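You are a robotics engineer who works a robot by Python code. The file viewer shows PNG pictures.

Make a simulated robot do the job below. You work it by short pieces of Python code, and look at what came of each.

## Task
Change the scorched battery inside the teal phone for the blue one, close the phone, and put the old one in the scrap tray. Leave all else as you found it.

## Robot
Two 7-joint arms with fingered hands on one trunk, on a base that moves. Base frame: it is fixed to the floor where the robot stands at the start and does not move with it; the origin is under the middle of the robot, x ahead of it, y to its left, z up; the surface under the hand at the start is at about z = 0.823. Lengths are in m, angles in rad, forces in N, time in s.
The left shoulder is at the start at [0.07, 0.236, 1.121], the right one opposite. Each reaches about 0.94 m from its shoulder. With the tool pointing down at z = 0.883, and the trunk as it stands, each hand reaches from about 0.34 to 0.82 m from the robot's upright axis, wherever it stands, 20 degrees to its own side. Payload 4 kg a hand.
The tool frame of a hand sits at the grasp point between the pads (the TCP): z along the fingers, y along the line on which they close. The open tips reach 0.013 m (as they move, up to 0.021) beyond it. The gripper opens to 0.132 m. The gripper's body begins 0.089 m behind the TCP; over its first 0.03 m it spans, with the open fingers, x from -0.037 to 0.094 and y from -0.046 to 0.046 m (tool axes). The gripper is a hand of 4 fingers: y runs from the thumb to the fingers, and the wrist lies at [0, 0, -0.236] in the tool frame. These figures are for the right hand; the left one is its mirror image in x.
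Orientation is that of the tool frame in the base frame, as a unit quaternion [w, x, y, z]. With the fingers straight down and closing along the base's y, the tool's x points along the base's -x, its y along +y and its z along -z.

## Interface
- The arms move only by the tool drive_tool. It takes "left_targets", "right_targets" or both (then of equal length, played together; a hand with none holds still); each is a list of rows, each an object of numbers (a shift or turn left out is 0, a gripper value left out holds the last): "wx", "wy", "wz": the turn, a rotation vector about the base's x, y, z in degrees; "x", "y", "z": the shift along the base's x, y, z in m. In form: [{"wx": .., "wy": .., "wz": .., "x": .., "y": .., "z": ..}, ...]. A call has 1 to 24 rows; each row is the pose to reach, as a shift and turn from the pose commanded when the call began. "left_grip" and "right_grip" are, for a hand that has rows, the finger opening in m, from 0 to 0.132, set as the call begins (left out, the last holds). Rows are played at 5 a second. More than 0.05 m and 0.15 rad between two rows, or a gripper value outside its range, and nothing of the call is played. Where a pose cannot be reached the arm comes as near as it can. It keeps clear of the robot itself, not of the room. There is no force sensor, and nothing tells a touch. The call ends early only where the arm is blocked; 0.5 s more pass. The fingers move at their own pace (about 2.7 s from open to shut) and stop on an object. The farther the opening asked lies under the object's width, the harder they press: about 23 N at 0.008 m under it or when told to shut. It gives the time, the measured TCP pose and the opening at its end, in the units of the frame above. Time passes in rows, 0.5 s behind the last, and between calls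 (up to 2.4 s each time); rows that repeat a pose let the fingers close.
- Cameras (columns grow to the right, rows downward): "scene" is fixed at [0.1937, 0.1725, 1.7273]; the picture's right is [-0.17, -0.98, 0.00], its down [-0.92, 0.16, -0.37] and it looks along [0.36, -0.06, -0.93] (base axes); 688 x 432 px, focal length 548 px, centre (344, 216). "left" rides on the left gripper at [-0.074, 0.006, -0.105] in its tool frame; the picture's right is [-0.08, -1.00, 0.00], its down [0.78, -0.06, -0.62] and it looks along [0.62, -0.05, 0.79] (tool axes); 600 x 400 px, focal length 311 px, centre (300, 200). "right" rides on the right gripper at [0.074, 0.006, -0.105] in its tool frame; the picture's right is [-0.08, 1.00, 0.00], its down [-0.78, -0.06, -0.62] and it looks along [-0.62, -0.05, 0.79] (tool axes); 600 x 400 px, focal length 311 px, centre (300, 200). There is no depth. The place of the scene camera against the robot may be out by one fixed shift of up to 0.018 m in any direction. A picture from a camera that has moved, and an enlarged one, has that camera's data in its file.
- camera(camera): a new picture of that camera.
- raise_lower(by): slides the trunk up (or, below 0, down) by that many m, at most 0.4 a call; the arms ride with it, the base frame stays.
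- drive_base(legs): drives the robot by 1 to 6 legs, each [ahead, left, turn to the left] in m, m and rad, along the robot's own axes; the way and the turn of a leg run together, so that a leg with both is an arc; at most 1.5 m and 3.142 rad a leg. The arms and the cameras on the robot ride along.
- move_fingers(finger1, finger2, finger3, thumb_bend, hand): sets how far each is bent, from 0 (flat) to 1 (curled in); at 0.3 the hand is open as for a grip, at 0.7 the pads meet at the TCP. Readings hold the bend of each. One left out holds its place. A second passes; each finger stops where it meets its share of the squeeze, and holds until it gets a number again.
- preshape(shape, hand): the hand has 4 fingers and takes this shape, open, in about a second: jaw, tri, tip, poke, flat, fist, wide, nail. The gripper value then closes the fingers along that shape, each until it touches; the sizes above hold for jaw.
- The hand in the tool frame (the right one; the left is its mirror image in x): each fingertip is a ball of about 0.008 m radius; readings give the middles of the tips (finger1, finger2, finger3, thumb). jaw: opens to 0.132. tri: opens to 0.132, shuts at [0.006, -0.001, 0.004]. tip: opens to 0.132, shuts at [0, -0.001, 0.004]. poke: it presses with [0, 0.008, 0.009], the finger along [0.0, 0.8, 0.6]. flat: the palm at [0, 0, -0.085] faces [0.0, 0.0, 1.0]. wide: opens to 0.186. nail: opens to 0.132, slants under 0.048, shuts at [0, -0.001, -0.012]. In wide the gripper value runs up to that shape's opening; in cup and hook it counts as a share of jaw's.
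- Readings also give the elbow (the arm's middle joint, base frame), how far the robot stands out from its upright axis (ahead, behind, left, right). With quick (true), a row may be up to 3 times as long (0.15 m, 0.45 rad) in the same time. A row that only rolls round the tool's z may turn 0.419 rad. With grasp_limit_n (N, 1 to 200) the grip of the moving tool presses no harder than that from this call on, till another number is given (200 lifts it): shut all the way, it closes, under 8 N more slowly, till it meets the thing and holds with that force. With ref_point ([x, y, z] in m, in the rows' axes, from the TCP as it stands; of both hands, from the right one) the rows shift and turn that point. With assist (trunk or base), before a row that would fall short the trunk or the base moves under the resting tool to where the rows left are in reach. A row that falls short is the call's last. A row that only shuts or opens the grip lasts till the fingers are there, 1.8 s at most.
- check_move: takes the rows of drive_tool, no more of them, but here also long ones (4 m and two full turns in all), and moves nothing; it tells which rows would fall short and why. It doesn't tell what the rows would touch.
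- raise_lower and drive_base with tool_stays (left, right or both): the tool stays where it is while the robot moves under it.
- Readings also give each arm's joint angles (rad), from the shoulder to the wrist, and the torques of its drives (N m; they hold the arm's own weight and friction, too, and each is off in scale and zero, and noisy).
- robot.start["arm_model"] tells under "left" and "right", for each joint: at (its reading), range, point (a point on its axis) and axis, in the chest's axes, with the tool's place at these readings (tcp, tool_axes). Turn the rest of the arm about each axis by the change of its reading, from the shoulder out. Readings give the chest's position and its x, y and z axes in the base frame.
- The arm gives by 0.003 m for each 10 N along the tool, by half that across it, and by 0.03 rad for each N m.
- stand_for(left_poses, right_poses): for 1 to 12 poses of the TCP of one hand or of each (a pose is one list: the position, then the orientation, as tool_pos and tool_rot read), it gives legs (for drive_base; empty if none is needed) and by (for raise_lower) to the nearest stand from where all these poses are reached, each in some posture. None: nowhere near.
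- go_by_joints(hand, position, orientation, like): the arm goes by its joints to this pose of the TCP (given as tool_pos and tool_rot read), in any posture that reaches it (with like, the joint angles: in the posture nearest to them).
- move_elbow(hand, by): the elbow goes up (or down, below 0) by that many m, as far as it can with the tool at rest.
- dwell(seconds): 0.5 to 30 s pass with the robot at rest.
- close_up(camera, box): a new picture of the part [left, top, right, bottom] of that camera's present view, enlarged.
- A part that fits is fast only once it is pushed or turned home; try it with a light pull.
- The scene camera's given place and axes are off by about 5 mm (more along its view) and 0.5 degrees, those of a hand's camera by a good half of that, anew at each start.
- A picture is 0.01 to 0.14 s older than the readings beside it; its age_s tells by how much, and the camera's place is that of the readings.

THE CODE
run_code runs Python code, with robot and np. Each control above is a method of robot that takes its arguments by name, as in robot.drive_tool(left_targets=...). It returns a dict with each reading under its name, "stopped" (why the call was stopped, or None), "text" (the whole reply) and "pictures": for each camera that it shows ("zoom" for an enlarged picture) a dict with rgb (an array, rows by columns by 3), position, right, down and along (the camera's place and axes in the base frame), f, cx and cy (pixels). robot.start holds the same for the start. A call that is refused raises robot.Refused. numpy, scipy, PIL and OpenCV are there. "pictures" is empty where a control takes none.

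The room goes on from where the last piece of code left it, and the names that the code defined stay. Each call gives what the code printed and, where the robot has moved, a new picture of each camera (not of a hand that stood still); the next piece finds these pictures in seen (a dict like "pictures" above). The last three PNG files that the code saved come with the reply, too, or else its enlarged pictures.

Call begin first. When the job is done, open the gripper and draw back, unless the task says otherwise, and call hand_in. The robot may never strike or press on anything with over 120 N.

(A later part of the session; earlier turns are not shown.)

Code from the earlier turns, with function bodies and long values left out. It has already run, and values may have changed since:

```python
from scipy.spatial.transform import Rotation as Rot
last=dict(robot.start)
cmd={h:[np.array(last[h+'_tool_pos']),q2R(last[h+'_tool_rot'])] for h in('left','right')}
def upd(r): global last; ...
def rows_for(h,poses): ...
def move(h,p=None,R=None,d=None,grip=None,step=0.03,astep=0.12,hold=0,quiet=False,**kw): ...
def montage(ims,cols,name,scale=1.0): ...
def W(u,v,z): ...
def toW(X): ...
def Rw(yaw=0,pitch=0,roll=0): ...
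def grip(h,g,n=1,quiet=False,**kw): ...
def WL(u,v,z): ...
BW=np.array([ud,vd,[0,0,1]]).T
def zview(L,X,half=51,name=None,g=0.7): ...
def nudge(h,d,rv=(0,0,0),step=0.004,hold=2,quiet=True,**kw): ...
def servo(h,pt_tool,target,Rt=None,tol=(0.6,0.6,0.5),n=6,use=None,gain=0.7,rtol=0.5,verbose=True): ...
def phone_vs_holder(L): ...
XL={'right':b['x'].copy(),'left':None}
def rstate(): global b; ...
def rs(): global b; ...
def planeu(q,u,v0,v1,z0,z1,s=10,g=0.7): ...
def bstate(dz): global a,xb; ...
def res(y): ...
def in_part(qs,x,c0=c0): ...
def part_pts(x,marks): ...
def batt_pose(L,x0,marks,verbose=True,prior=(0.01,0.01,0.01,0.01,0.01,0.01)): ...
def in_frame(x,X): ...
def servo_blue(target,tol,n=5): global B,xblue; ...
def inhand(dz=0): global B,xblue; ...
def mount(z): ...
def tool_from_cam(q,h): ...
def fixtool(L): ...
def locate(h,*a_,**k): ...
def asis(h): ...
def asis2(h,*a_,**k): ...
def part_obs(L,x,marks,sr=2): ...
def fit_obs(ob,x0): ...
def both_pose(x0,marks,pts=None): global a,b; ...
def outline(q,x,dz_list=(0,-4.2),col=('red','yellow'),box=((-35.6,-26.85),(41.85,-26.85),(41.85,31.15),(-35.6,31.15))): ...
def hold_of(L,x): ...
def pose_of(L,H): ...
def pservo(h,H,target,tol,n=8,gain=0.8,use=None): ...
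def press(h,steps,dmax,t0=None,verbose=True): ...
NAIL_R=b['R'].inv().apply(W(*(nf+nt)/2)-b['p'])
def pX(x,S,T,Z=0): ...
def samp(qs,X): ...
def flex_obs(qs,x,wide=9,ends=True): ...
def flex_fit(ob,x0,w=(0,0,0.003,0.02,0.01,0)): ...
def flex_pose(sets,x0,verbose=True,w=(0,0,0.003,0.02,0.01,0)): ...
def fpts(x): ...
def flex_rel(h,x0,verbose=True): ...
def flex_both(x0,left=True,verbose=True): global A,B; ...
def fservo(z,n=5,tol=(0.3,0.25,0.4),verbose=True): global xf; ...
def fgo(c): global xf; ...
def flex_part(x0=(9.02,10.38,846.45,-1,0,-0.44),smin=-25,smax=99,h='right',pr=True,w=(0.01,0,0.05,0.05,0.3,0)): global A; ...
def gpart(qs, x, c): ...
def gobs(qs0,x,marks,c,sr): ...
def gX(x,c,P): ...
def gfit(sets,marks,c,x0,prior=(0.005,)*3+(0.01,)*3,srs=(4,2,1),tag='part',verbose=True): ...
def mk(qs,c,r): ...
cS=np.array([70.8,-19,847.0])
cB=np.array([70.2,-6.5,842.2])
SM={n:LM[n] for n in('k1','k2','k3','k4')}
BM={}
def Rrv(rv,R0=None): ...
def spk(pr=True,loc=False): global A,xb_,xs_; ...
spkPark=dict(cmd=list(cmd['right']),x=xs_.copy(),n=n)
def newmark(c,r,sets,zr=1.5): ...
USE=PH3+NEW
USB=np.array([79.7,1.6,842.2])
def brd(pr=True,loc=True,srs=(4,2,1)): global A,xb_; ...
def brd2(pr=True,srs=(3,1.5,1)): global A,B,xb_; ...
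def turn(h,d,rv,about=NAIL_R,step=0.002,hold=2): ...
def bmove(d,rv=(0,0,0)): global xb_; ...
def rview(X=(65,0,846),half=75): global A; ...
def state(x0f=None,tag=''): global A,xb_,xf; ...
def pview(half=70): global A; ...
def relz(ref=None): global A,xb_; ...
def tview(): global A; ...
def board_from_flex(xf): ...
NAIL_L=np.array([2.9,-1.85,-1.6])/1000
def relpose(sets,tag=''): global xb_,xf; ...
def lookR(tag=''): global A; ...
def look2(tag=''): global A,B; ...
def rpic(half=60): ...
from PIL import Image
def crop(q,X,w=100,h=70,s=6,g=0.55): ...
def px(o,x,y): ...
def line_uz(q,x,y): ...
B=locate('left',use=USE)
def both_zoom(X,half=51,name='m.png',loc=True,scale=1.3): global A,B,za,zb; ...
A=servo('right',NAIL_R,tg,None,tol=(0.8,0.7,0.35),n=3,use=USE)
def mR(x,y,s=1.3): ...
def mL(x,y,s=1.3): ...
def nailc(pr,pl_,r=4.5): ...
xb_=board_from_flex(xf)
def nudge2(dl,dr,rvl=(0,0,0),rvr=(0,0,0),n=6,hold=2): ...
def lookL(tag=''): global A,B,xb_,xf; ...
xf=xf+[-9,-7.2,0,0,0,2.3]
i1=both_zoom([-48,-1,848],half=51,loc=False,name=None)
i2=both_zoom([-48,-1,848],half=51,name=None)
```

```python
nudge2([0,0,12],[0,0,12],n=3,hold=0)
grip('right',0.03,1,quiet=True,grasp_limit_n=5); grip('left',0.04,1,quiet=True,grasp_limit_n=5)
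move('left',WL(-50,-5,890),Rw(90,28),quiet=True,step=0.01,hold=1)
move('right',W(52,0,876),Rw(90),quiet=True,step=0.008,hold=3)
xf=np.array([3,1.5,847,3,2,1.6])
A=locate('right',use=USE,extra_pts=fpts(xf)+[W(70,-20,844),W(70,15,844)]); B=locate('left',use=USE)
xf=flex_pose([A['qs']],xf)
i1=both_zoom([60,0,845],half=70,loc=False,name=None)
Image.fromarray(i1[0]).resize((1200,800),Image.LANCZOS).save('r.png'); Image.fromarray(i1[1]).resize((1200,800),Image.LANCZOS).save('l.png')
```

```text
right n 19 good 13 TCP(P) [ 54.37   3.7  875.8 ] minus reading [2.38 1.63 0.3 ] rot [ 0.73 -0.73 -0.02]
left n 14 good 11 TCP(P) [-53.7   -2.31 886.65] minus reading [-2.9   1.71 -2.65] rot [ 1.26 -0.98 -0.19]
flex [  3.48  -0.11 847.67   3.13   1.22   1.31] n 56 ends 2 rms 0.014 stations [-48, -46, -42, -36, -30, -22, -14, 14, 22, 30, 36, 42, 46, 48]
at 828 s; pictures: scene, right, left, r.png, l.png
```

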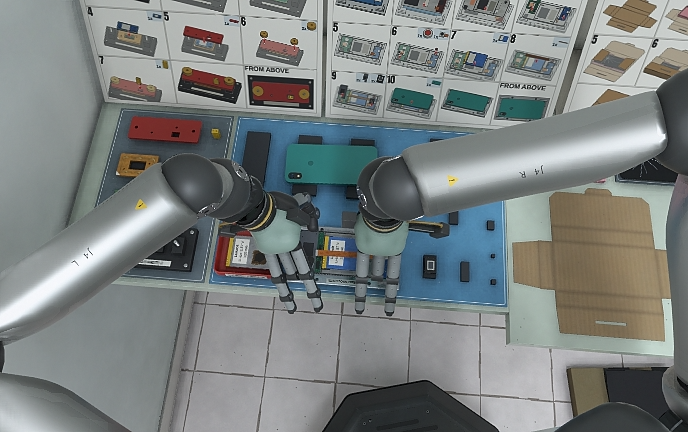

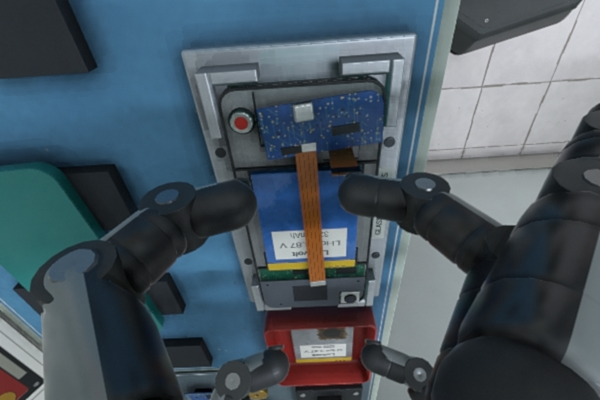

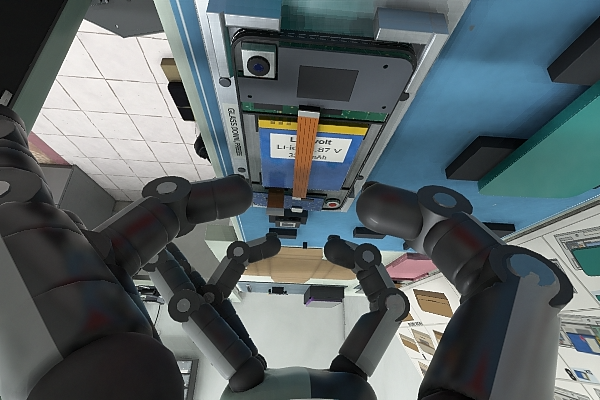

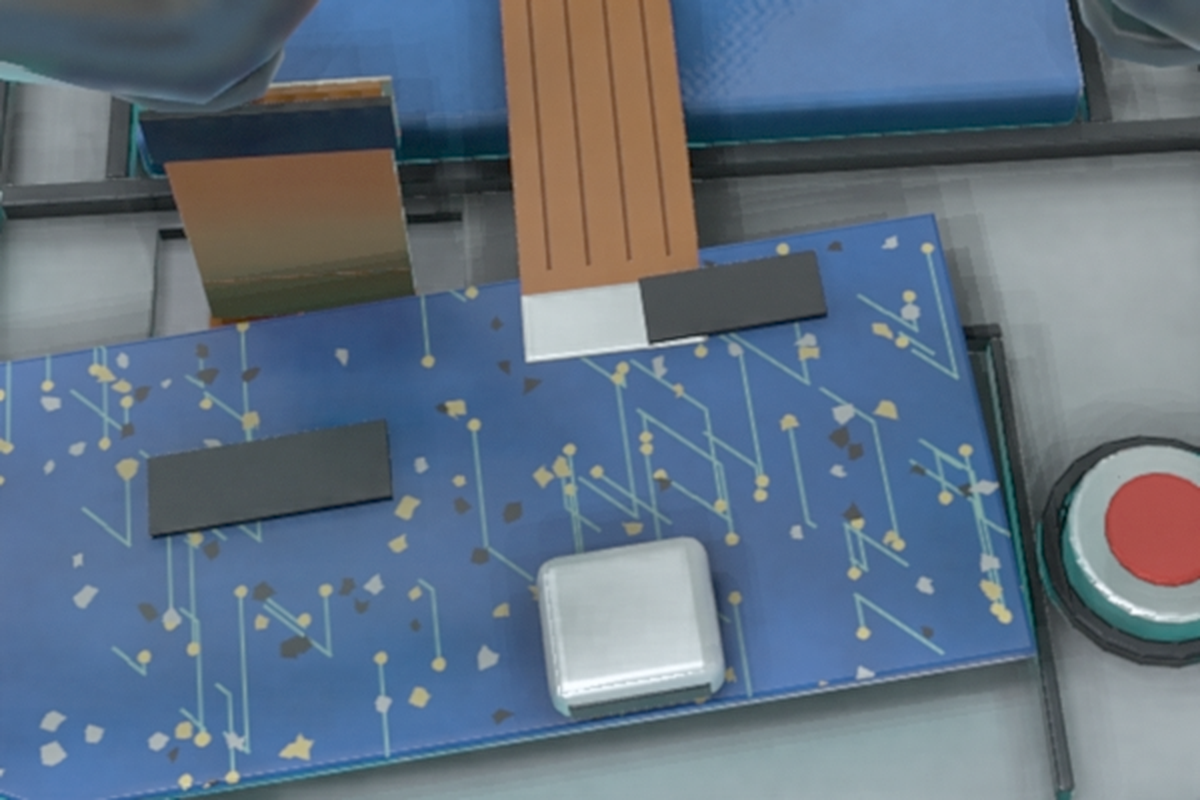

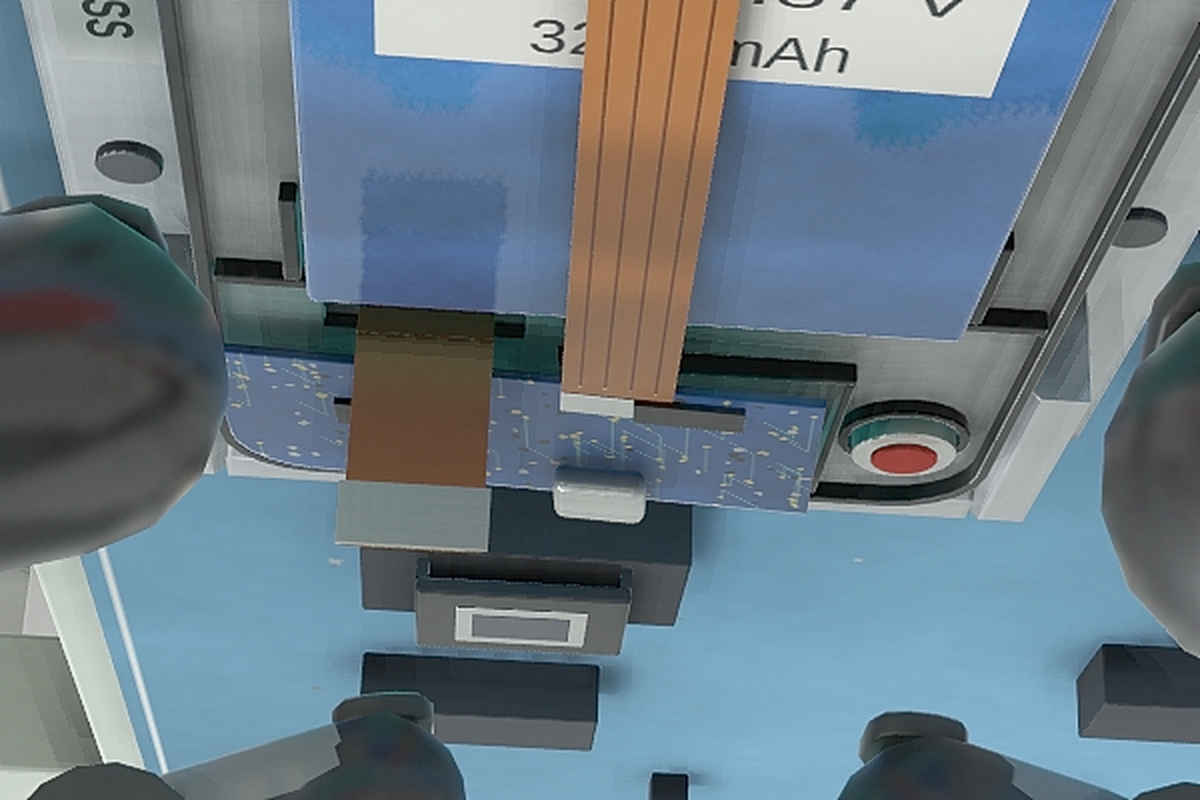

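```python
def board_from_flex(xf,rel=(0,4.4,-3.09),P0=(60.43,3.23,841.35)):
    Rf=Rot.from_rotvec(np.radians(xf[3:])); Rb=Rf*Rot.from_rotvec(np.radians(rel)).inv()
    P=toW(pX(xf,np.array(52.2),0.)); return np.r_[P-Rb.apply(np.array(P0)-cB)-cB,Rb.as_rotvec(degrees=True)]
xb_=board_from_flex(xf,(0,1.5,-3.09),(60.7,3.2,841.8)); look2('now')
usb0=gX(xb_,cB,USB); print('usb base',usb0)
grip('right',0.013,4,grasp_limit_n=5)
cur=toW(A['p']+A['R'].apply(NAIL_R)); print('tool rot',np.degrees(BW.T@(A['R']*Rw(90).inv()).as_rotvec()))
turn('right',usb0+[-0.5,0.3,14]-cur,(0,0,3.5),step=0.006)
A=servo('right',NAIL_R,usb0+[-0.5,0.3,5],None,tol=(0.7,0.7,0.8),n=2,use=USE)
both_zoom(usb0+[-6,0,0],half=55); print(A['good'],B['good'])
```

```text
now board [-4.24 -1.27  4.19  4.36  0.57  4.23] 16 flex [  3.99  -0.02 848.08   5.44   1.23   1.4 ] | R plug [ 61.1    3.29 842.02] rel [ 1.11  0.51 -2.84]
    nail [ 55.69   5.15 879.63] tq 19.95 13 11
usb base [ 74.8361   0.9878 846.936 ]
right ask 0.013 gap 0.0132 bend [0.05, 0.72, 0.02, 0.56] tips [[0.0236, 0.098, -0.0082], [-0.0001, 0.0145, -0.0109], [-0.0228, 0.1001, -0.0102], [-0.0003, -0.017, -0.0134]]
tool rot [ 0.3389 -0.7254  0.1778]
 servo [ 76.76   2.18 860.38] rot err [0. 0. 0.] cmd [ 70.7  -3.8 857.3]
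 servo [ 72.64   1.48 853.08] rot err [0. 0. 0.] cmd [ 69.   -4.5 849.8]
 servo [ 73.19   1.51 852.84] rot err [0. 0. 0.] cmd [ 70.2  -4.5 849. ]
12 9
at 833 s; pictures: scene, right, m.png
```

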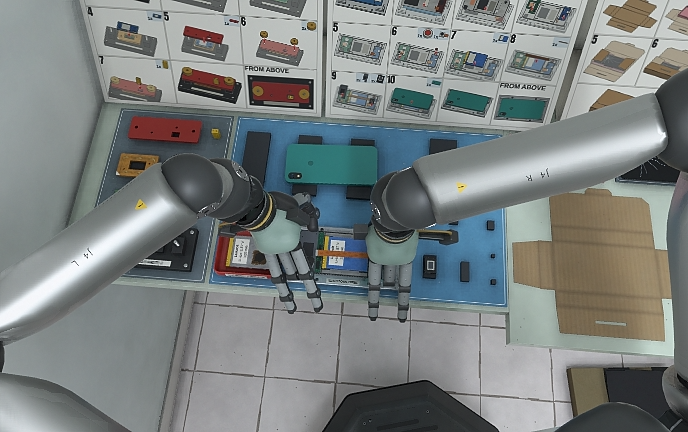

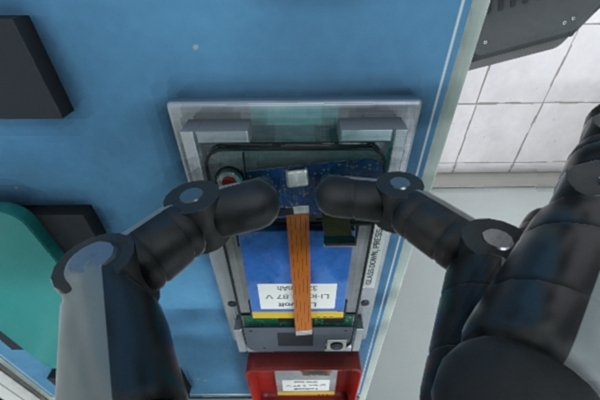

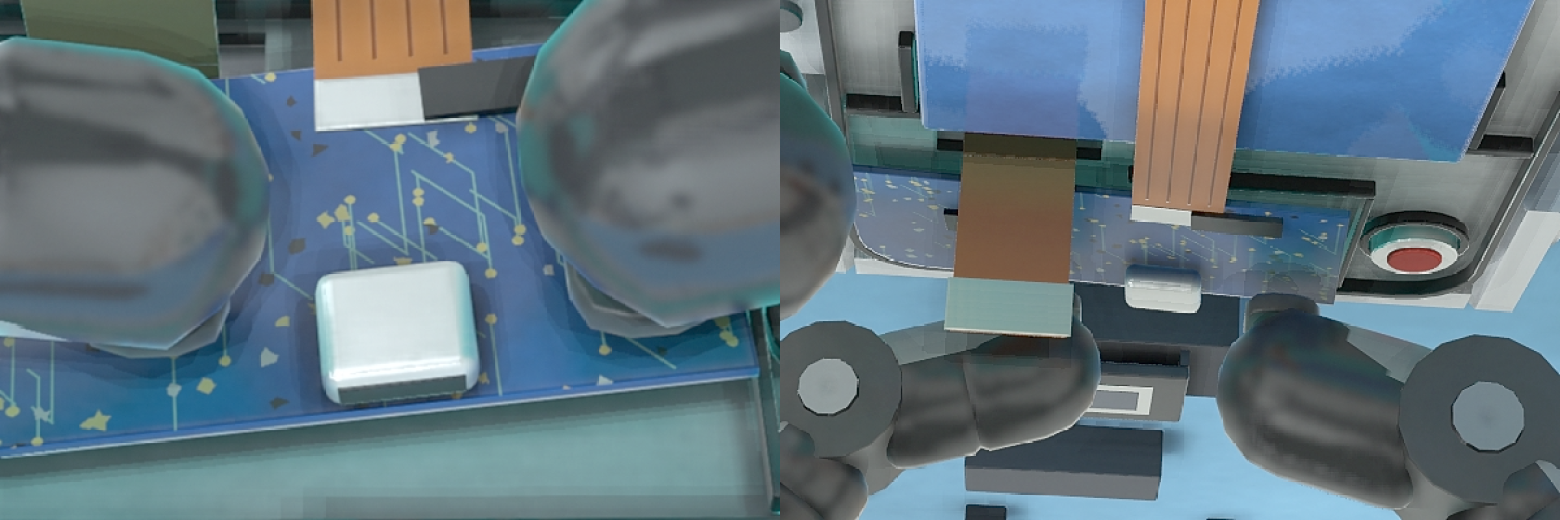

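```python
nudge('right',[1.0,0,-4.2],step=0.001,hold=2)
grip('right',0.0,7,grasp_limit_n=5)
lookL('pinched'); ims=both_zoom(usb0+[-14,0,0],half=55,loc=False,name=None)
nudge('right',[-2.2,1.2,0],step=0.0005,hold=2)
xf=xf+[-2,0.5,0,0,0,0.6]; lookL('slid'); ims+=both_zoom(usb0+[-14,0,0],half=55,loc=False,name=None)
print(last['right_joint torques'])
montage(ims,2,'m.png',scale=1.2)
```

```text
right ask 0.0 gap 0.0015 bend [0.16, 0.74, 0.16, 0.88] tips [[0.0227, 0.0869, -0.001], [-0.0002, 0.0074, -0.0094], [-0.0233, 0.0872, 0.0004], [-0.0006, -0.0116, -0.0121]]
pinched flex [  5.22   1.38 857.09  -2.11  11.45   1.11] R plug top [ 56.37   2.19 846.71] L plug top [-45.93   0.57 867.47] 11 11 gaps 0.039 0.0015
slid flex [  3.73   2.94 857.97  -1.49  12.21   0.31] R plug top [ 54.75   3.08 846.93] L plug top [-47.29   2.81 869.02] 13 11 gaps 0.039 0.0011
[20.32, 3.84, 6.61, -3.7, -0.21, -0.66, -0.11]
at 838 s; pictures: scene, right, m.png
```

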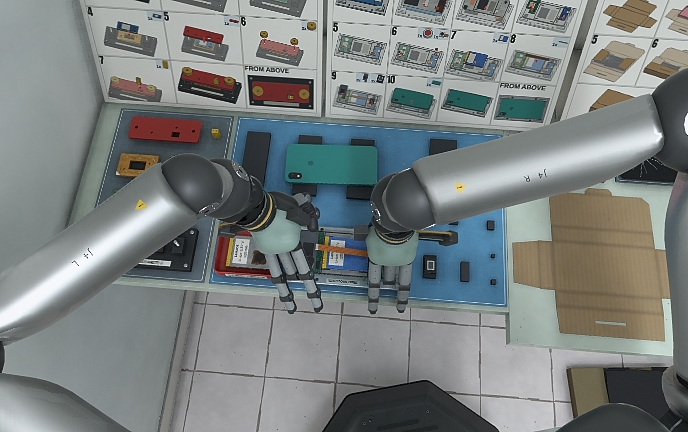

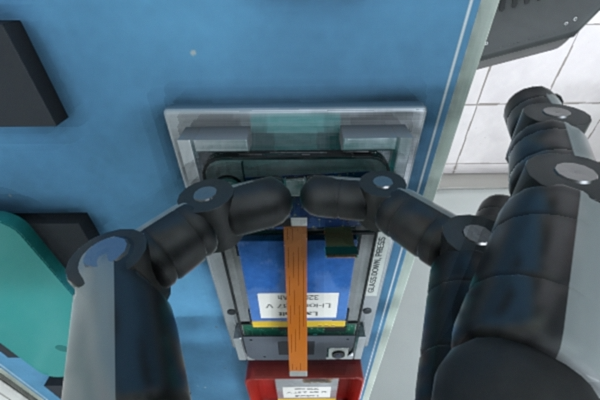

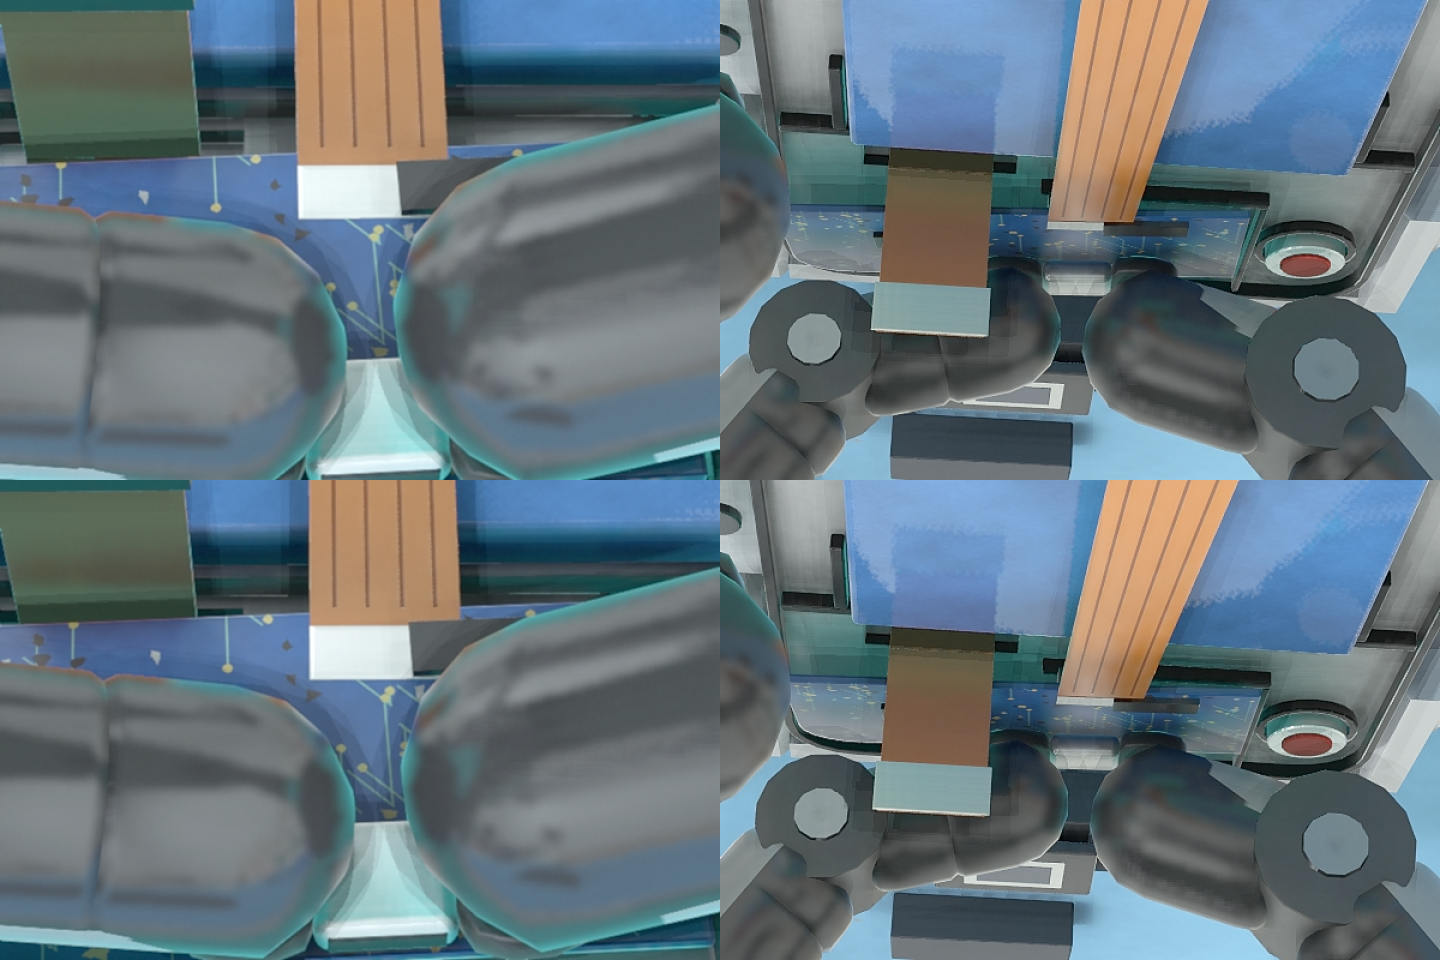

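```python
turn('right',[-1.2,0.8,0.3],(0,0,2.0),step=0.0005)
xf=xf+[-1,-1.6,0,0,0,2]; lookL('slid'); ims=both_zoom(usb0+[-14,0,0],half=55,loc=False,name=None)
print(last['right_joint torques'],'plug bottom +u corner',toW(pX(xf,np.array(54.3),0.,-3.35)))
montage(ims,2,'m.png',scale=1.2)
```

```text
slid flex [  2.66   0.46 856.9   -2.27  11.74   2.  ] R plug top [ 53.74   2.05 846.25] L plug top [-48.42  -1.14 867.55] 10 11 gaps 0.039 0.0011
[21.2, 3.84, 6.19, -4.34, -0.57, -1.05, -0.07] plug bottom +u corner [ 55.1126   1.9748 842.5407]
at 839 s; pictures: scene, m.png
```

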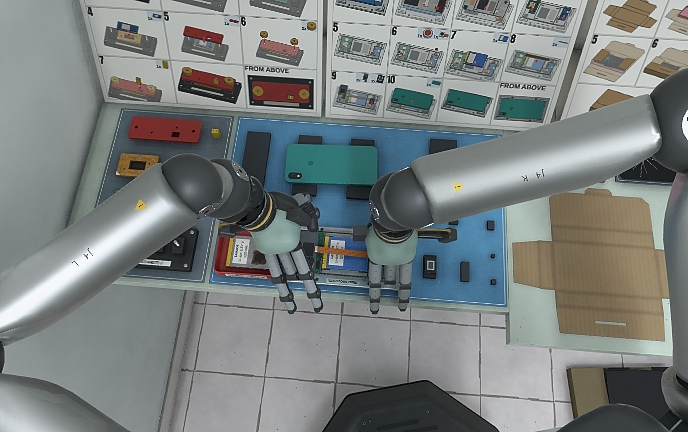

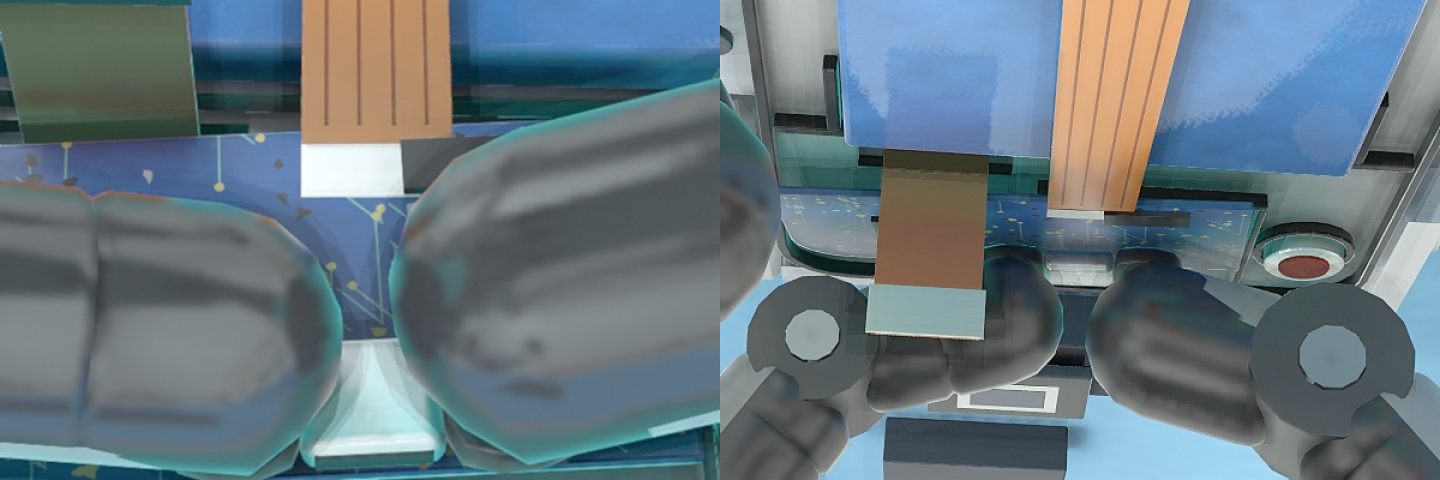

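```python
nudge('right',[0.2,0,1.3],step=0.0005,hold=1)
xf=xf+[0,0,-3,0,-3,0]; lookL('eased'); print(last['right_joint torques'],'plug bottom +u corner',toW(pX(xf,np.array(54.3),0.,-3.35)))
grip('right',0.013,6,grasp_limit_n=5)
nudge('right',[0,0,10],step=0.002,hold=0)
move('right',W(52,0,876),Rw(90),quiet=True,step=0.008,hold=3)
xf=np.array([1.5,0.5,848.5,0,3,2.0]); A=locate('right',use=USE,extra_pts=fpts(xf)); xf=flex_pose([A['qs']],xf)
xb_=board_from_flex(xf,(0,1.5,-3.09),(60.7,3.2,841.8)); look2('released')
print('plug bottom +u corner',toW(pX(xf,np.array(54.3),0.,-3.35)))
i1=both_zoom([60,0,845],half=70,loc=False,name=None)
Image.fromarray(i1[0]).resize((1200,800),Image.LANCZOS).save('r.png'); Image.fromarray(i1[1]).resize((1200,800),Image.LANCZOS).save('l.png')
```

```text
eased flex [  2.87   1.78 859.96  -5.57  12.64   1.61] R plug top [ 53.78   2.68 848.48] L plug top [-48.05   0.88 871.43] 10 11 gaps 0.039 0.001
[20.73, 4.29, 6.59, -3.74, -0.39, -0.68, -0.11] plug bottom +u corner [ 55.1048   2.3848 844.7696]
right ask 0.013 gap 0.0124 bend [0.02, 0.72, 0.02, 0.56] tips [[0.0228, 0.1026, -0.0119], [0.0, 0.0144, -0.0105], [-0.0229, 0.101, -0.0109], [0.0008, -0.0154, -0.0119]]
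right n 20 good 17 TCP(P) [ 54.52   4.25 876.28] minus reading [3.65 1.84 1.48] rot [ 0.86 -0.77 -0.01]
flex [  1.28   0.98 850.12  -0.2    5.74   1.22] n 52 ends 2 rms 0.014 stations [-48, -46, -42, -36, -30, -22, -14, 14, 30, 36, 42, 46, 48]
released board [-6.94 -0.37  1.92  0.84  5.12  4.04] 16 flex [  1.52   1.1  850.3    0.81   5.78   1.32] | R plug [ 61.01   3.39 842.14] rel [ 0.11  0.64 -2.72]
    nail [ 54.48   5.53 880.12] tq 20.03 17 11
plug bottom +u corner [ 55.1871   2.4324 841.5105]
at 845 s; pictures: scene, right, r.png, l.png
```

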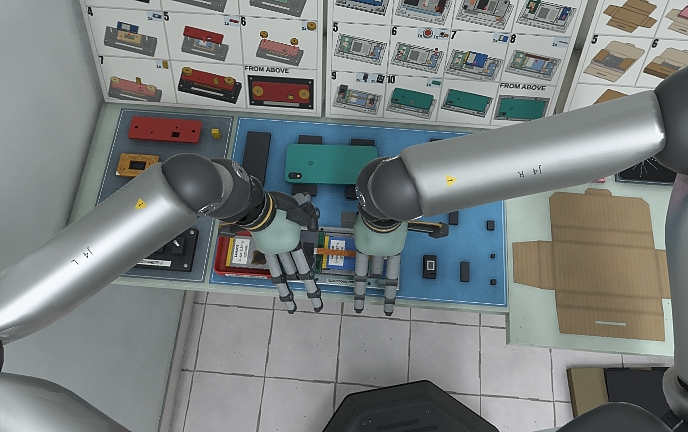

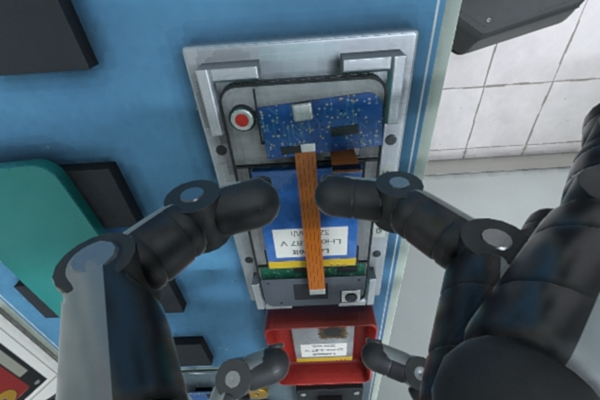

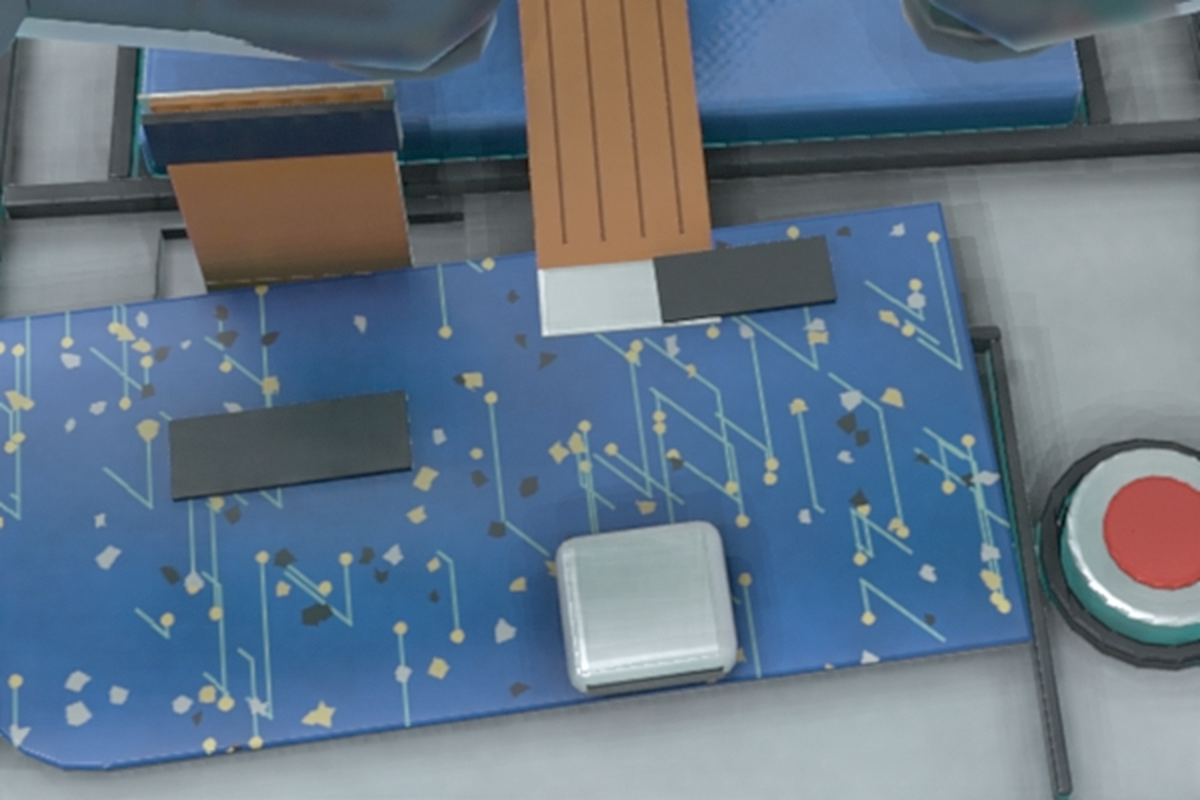

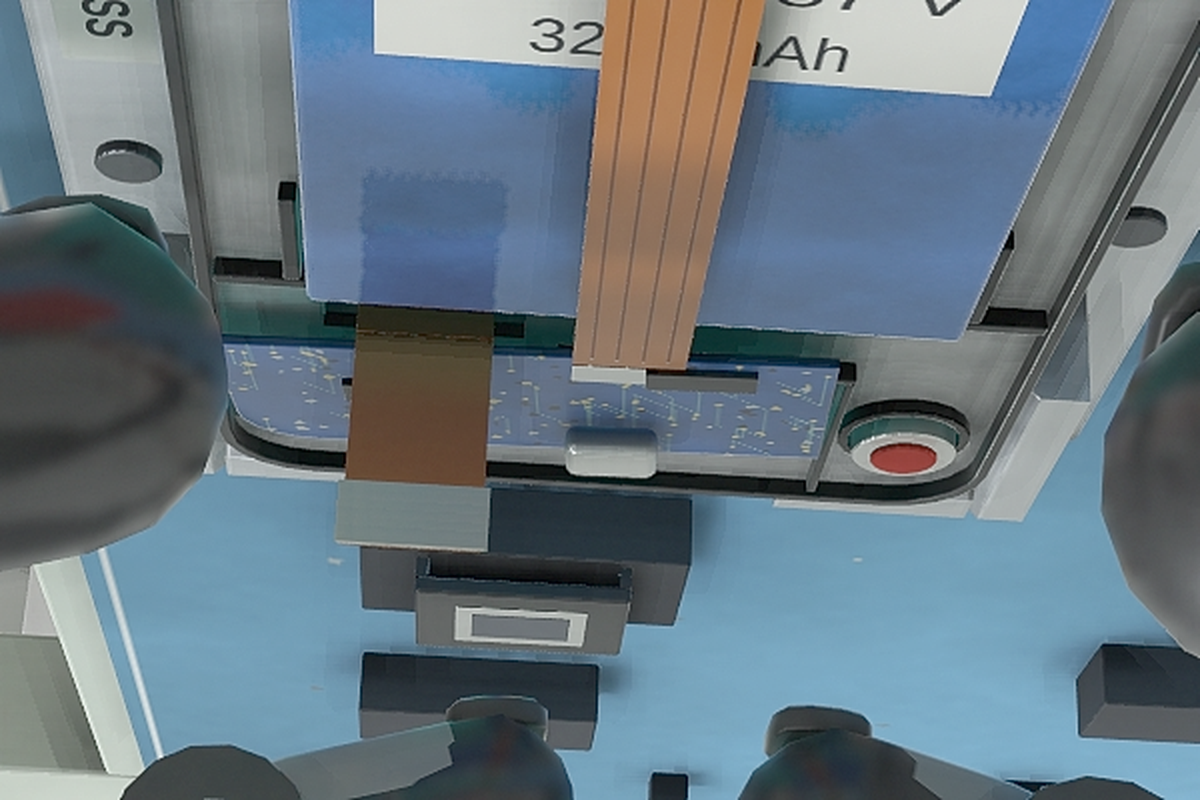

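```python
xbS=xb_.copy(); xfS=xf.copy(); XLsave=XL['right'].copy()
# tab plug position
print('tab plug +u face corners'); 
pk,Rk=spkPark['cmd']; print(toW(pk), np.degrees(BW.T@(Rk*Rw(90).inv()).as_rotvec()))
move('right',W(149,-11,876),Rk,quiet=True,step=0.02)
grip('right',0.031,3,grasp_limit_n=5)
move('right',W(149,-11,846),Rk,quiet=True,step=0.008,hold=2)
xs_=spkPark['x'].copy(); n=spk()
zview(A,W(148,-6,836),half=80,name='r.png');
```

```text
tab plug +u face corners
[144.5 -11.  831.6] [0.9    0.5999 0.0089]
right ask 0.031 gap 0.0302 bend [0.02, 0.65, 0.02, 0.5] tips [[0.0228, 0.1026, -0.0119], [0.0004, 0.0244, -0.0101], [-0.0229, 0.101, -0.0109], [0.0, -0.0249, -0.0119]]
speaker [79.63 14.29 -8.31 -0.52  0.28  0.5 ] n 4 good 4 med 0.005
  nail in speaker frame [ 3.71  0.85 12.3 ] cmd [149. -11. 846.] tq 19.07
at 850 s; pictures: scene, right, r.png
```

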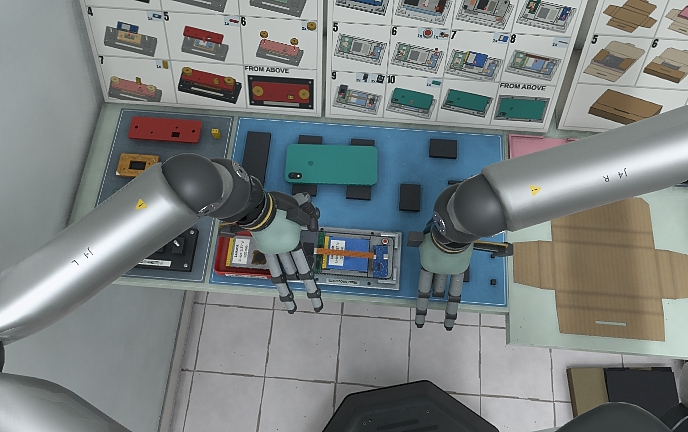

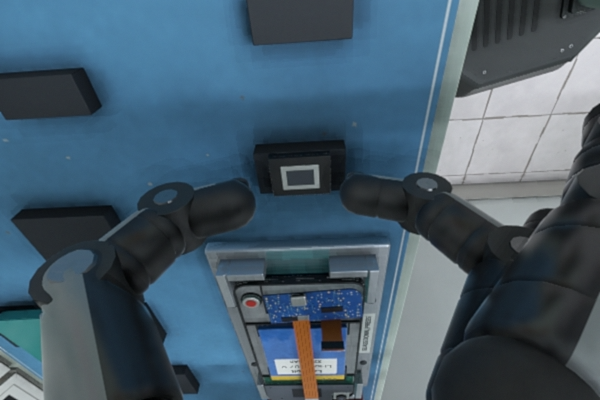

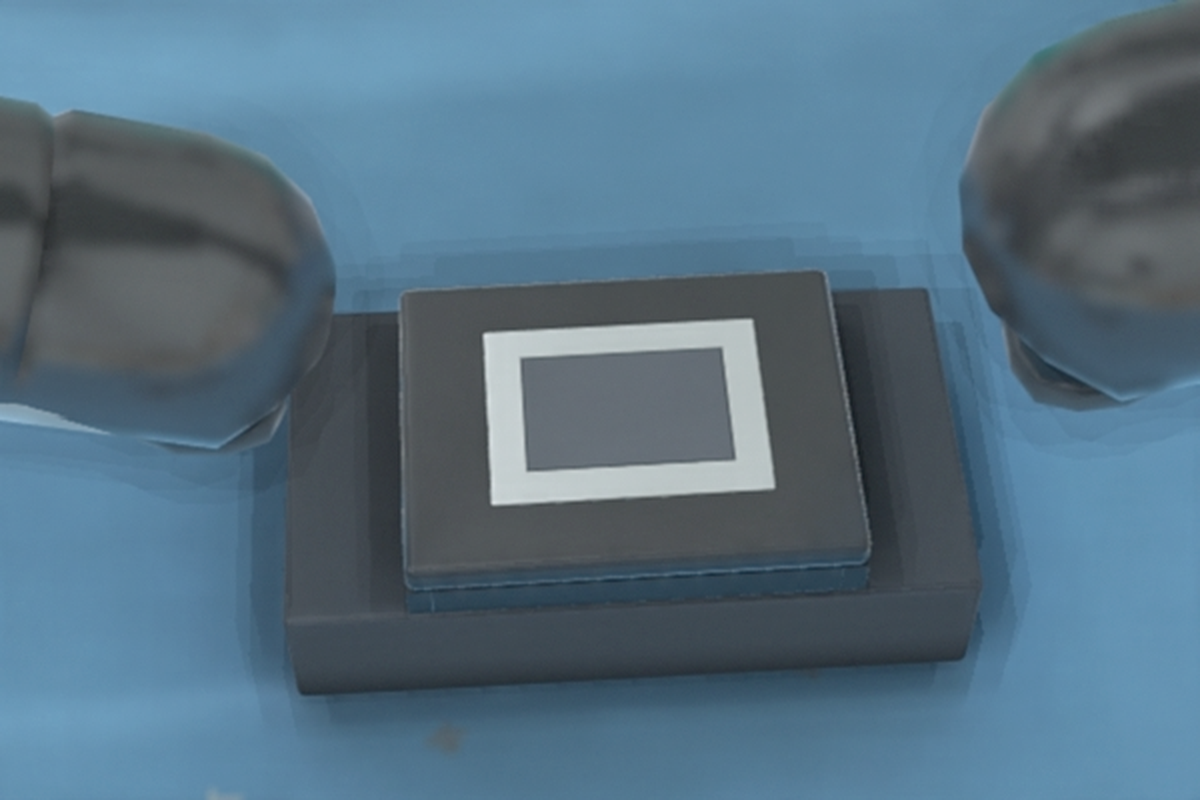

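```python
nudge('right',np.array([4.5,0,1.0])-n,step=0.003,hold=2); n=spk()
nudge('right',(np.array([4.5,0,-2.0])-n)*[0.7,0.7,1],step=0.001,hold=2); n=spk()
if abs(n[2]+2)>0.35: nudge('right',[0,0,-2.0-n[2]],step=0.001,hold=2); n=spk()
grip('right',0.014,8,grasp_limit_n=5); n=spk()
zview(A,W(148,-6,836),half=80,name='r.png');
```

```text
speaker [79.67 15.4  -8.95 -0.34  0.22  0.49] n 4 good 4 med 0.004
  nail in speaker frame [ 5.81 -1.1   1.05] cmd [149.8 -11.8 834.7] tq 18.65
speaker [78.43 14.39 -8.07 -0.49  0.02  0.53] n 4 good 4 med 0.003
  nail in speaker frame [ 2.64 -1.05 -2.79] cmd [148.9 -11.1 831.6] tq 18.93
speaker [77.73 13.67 -8.7  -0.43  0.17  0.45] n 4 good 4 med 0.004
  nail in speaker frame [ 3.95 -0.2  -2.42] cmd [148.9 -11.1 832.4] tq 19.14
right ask 0.014 gap 0.0186 bend [0.22, 0.71, 0.22, 0.52] tips [[0.0224, 0.0817, 0.0009], [0.0004, 0.0161, -0.0108], [-0.0227, 0.0817, 0.0019], [0.0002, -0.0213, -0.0113]]
speaker [77.73 14.74 -8.76 -0.45  0.28  0.69] n 4 good 4 med 0.009
  nail in speaker frame [ 3.88 -1.48 -2.25] cmd [148.9 -11.1 832.4] tq 18.5
at 855 s; pictures: scene, right, r.png
```

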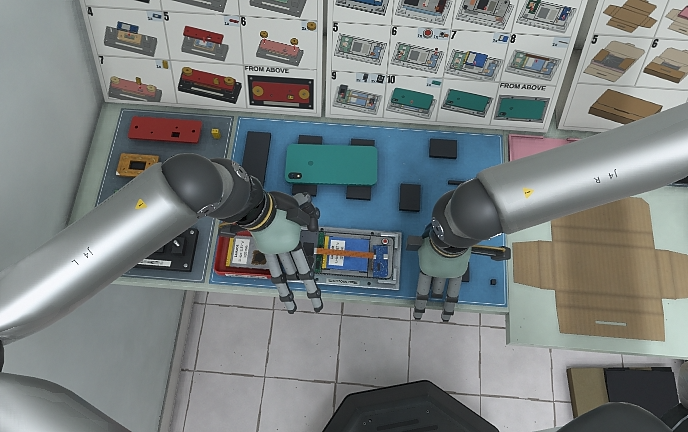

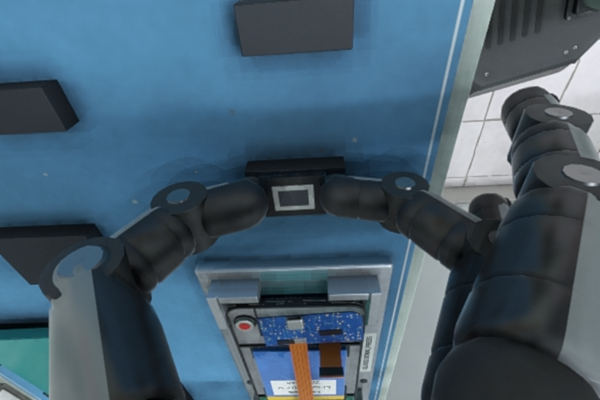

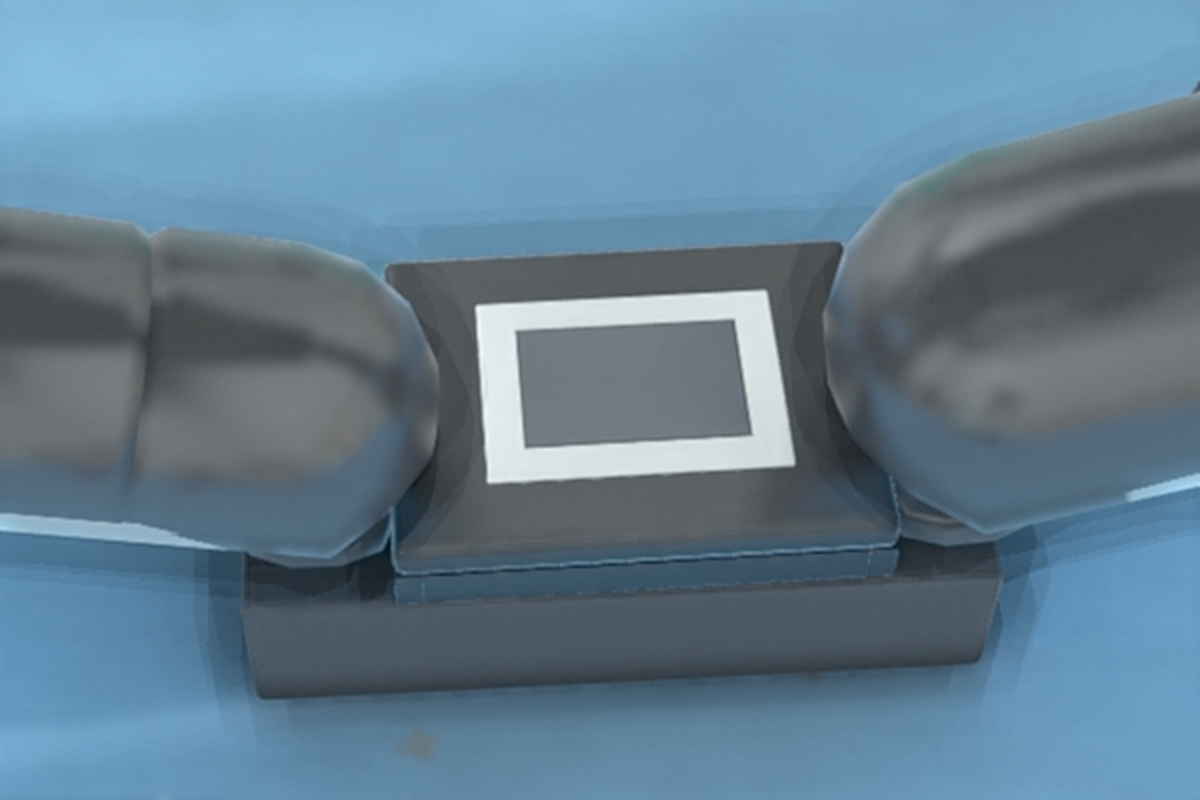

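```python
grip('right',0.010,5,grasp_limit_n=12); n=spk()
nudge('right',[0,0,3],step=0.001,hold=2); xs_[2]+=3; n=spk()
robot.dwell(seconds=1.5); n=spk(); print(last['right_finger_gap'])
zview(A,W(148,-6,839),half=80,name='r.png');
```

```text
right ask 0.01 gap 0.0173 bend [0.26, 0.71, 0.26, 0.52] tips [[0.0227, 0.0785, 0.0031], [0.0004, 0.0161, -0.0108], [-0.0226, 0.0789, 0.0036], [0.0002, -0.0213, -0.0113]]
speaker [77.73 14.7  -8.8  -0.43  0.33  0.68] n 4 good 4 med 0.009
  nail in speaker frame [ 3.9  -1.54 -1.91] cmd [148.9 -11.1 832.4] tq 18.01
speaker [77.88 16.06 -4.47  0.3   0.29  0.57] n 4 good 4 med 0.008
  nail in speaker frame [ 3.92 -1.45 -1.79] cmd [148.9 -11.1 835.4] tq 18.38
speaker [77.89 15.94 -4.58  0.29  0.38  0.61] n 4 good 4 med 0.008
  nail in speaker frame [ 3.92 -1.46 -1.78] cmd [148.9 -11.1 835.4] tq 18.38
0.0172
at 859 s; pictures: scene, right, r.png
```

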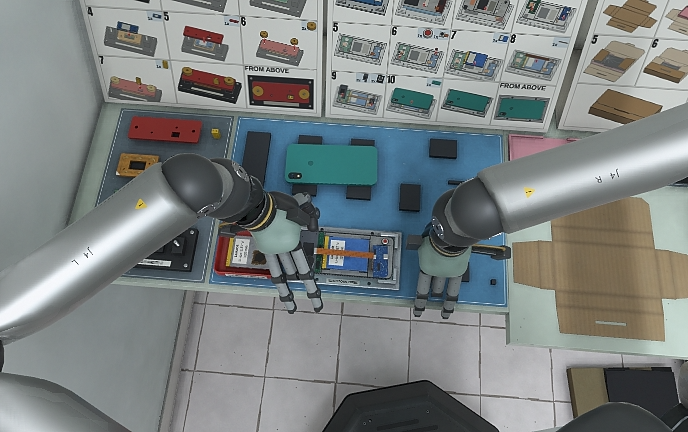

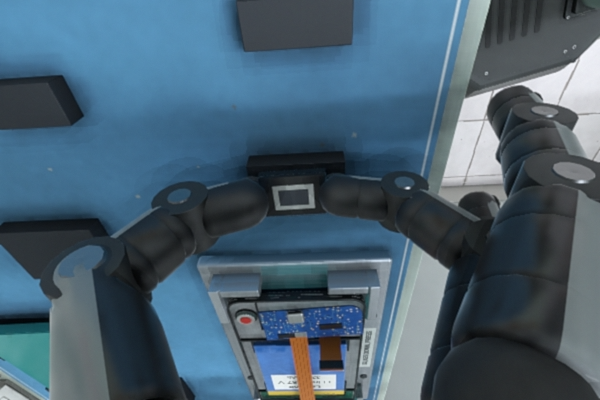

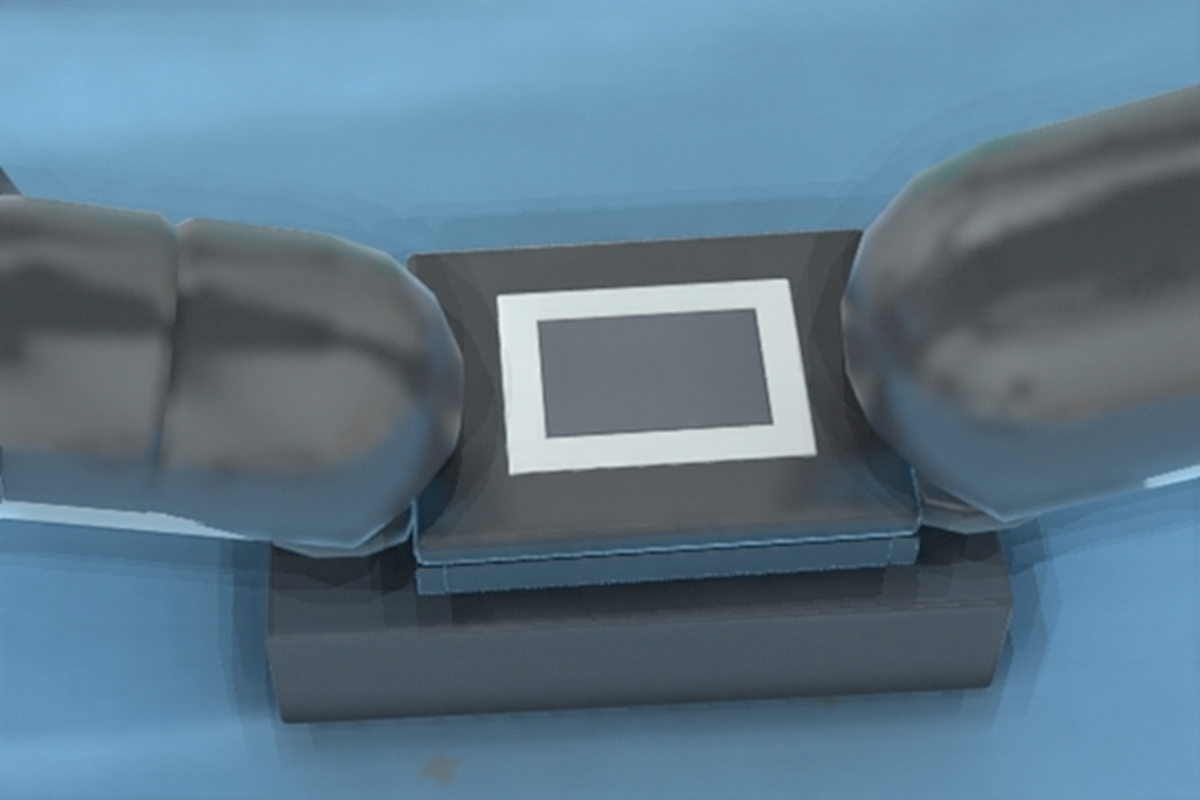

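```python
def poseM(x,c):  # part frame in W-mm coordinates
    return np.array(c)+x[:3],Rot.from_rotvec(np.radians(x[3:]))
def toolWmm(L): return toW(L['p']),Rot.from_matrix(BW.T@L['R'].as_matrix())
def hold_get(L,x,c):
    p,R=poseM(x,c); pt,Rt=toolWmm(L); return Rt.inv().apply(p-pt),Rt.inv()*R
def hold_pose(L,H,c):
    pt,Rt=toolWmm(L); return np.r_[pt+Rt.apply(H[0])-c,(Rt*H[1]).as_rotvec(degrees=True)]
HSP=hold_get(A,xs_,cS); print(HSP[0])
def part_go(h,xcur,c,ptgt,rvtgt,gain=1.0,step=0.004,hold=2):
    # move hand h so that the part (now at xcur) gets to centre ptgt, rotation rvtgt
    p,R=poseM(xcur,c); dR=Rot.from_rotvec(np.radians(rvtgt))*R.inv()
    L=A if h=='right' else B
    about=L['R'].inv().apply(W(*p)-L['p'])
    turn(h,(np.array(ptgt)-p)*gain,dR.as_rotvec(degrees=True)*gain,about=about,step=step,hold=hold)
xb_=xbS.copy(); xf=xfS.copy()
tgS=gX(xb_,cB,[64.5,6.5,847.6]); print('target',tgS)
nudge('right',[0,0,28],step=0.006,hold=0); xs_[2]+=28
A=asis2('right',[W(148,-6,868)]); xs_=hold_pose(A,HSP,cS)
part_go('right',xs_,cS,tgS+[6,3,19],[0.8,5,1.5],step=0.008)
def spk2(tag='',bfit=True,half=None):
    global A,xs_,xb_,HSP
    pts=[W(*gX(xb_,cB,l['c'])) for l in BM.values()]
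    L0=asis2('right',[]); xs_=hold_pose(L0,HSP,cS)
    pts+=[W(*gX(xs_,cS,l['c'])) for l in SM.values()]
    A=locate('right',use=USE,extra_pts=pts,verbose=False); xs_=hold_pose(A,HSP,cS)
    xs_=gfit([A['qs']],SM,cS,xs_,verbose=False,srs=(3,1.5,1)); gs=gfit.good
    if gs>=4: HSP=hold_get(A,xs_,cS)
    gb=-1
    if bfit: xb_=gfit([A['qs']],BM,cB,xb_,verbose=False,srs=(3,1.5,1),prior=(0.005,0.005,0.05,0.05,0.05,0.02)); gb=gfit.good
    pb,Rb=poseM(xb_,cB); ps,Rs=poseM(xs_,cS)
    print(tag,'lm',A['good'],'spk',np.round(ps,2),np.round(xs_[3:],2),gs,'| board',np.round(xb_,2),gb,'| spk in board',np.round(Rb.inv().apply(ps-pb)+cB,2),'| cmd',np.round(toW(cmd['right'][0]),1),'gap',last['right_finger_gap'],'tq',last['right_joint torques'])
spk2('above',bfit=False)
B=locate('left',use=USE)
both_zoom(tgS+[5,0,8],half=75,loc=False);
```

```text
[-4.1878 -2.9314 -5.1973]
target [ 57.1799   5.6254 850.235 ]
above lm 10 spk [ 65.01   9.52 865.68] [0.54 5.02 1.15] 4 | board [-6.94 -0.37  1.92  0.84  5.12  4.04] -1 | spk in board [ 71.19  10.11 863.64] | cmd [ 63.    2.7 861.4] gap 0.0172 tq [19.91, 3.17, 7.11, -2.24, 0.02, -0.19, -0.04]
left n 14 good 10 TCP(P) [-53.61  -3.37 887.42] minus reading [-2.84  1.57 -2.48] rot [ 1.22 -0.81 -0.12]
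at 863 s; pictures: scene, right, m.png
```

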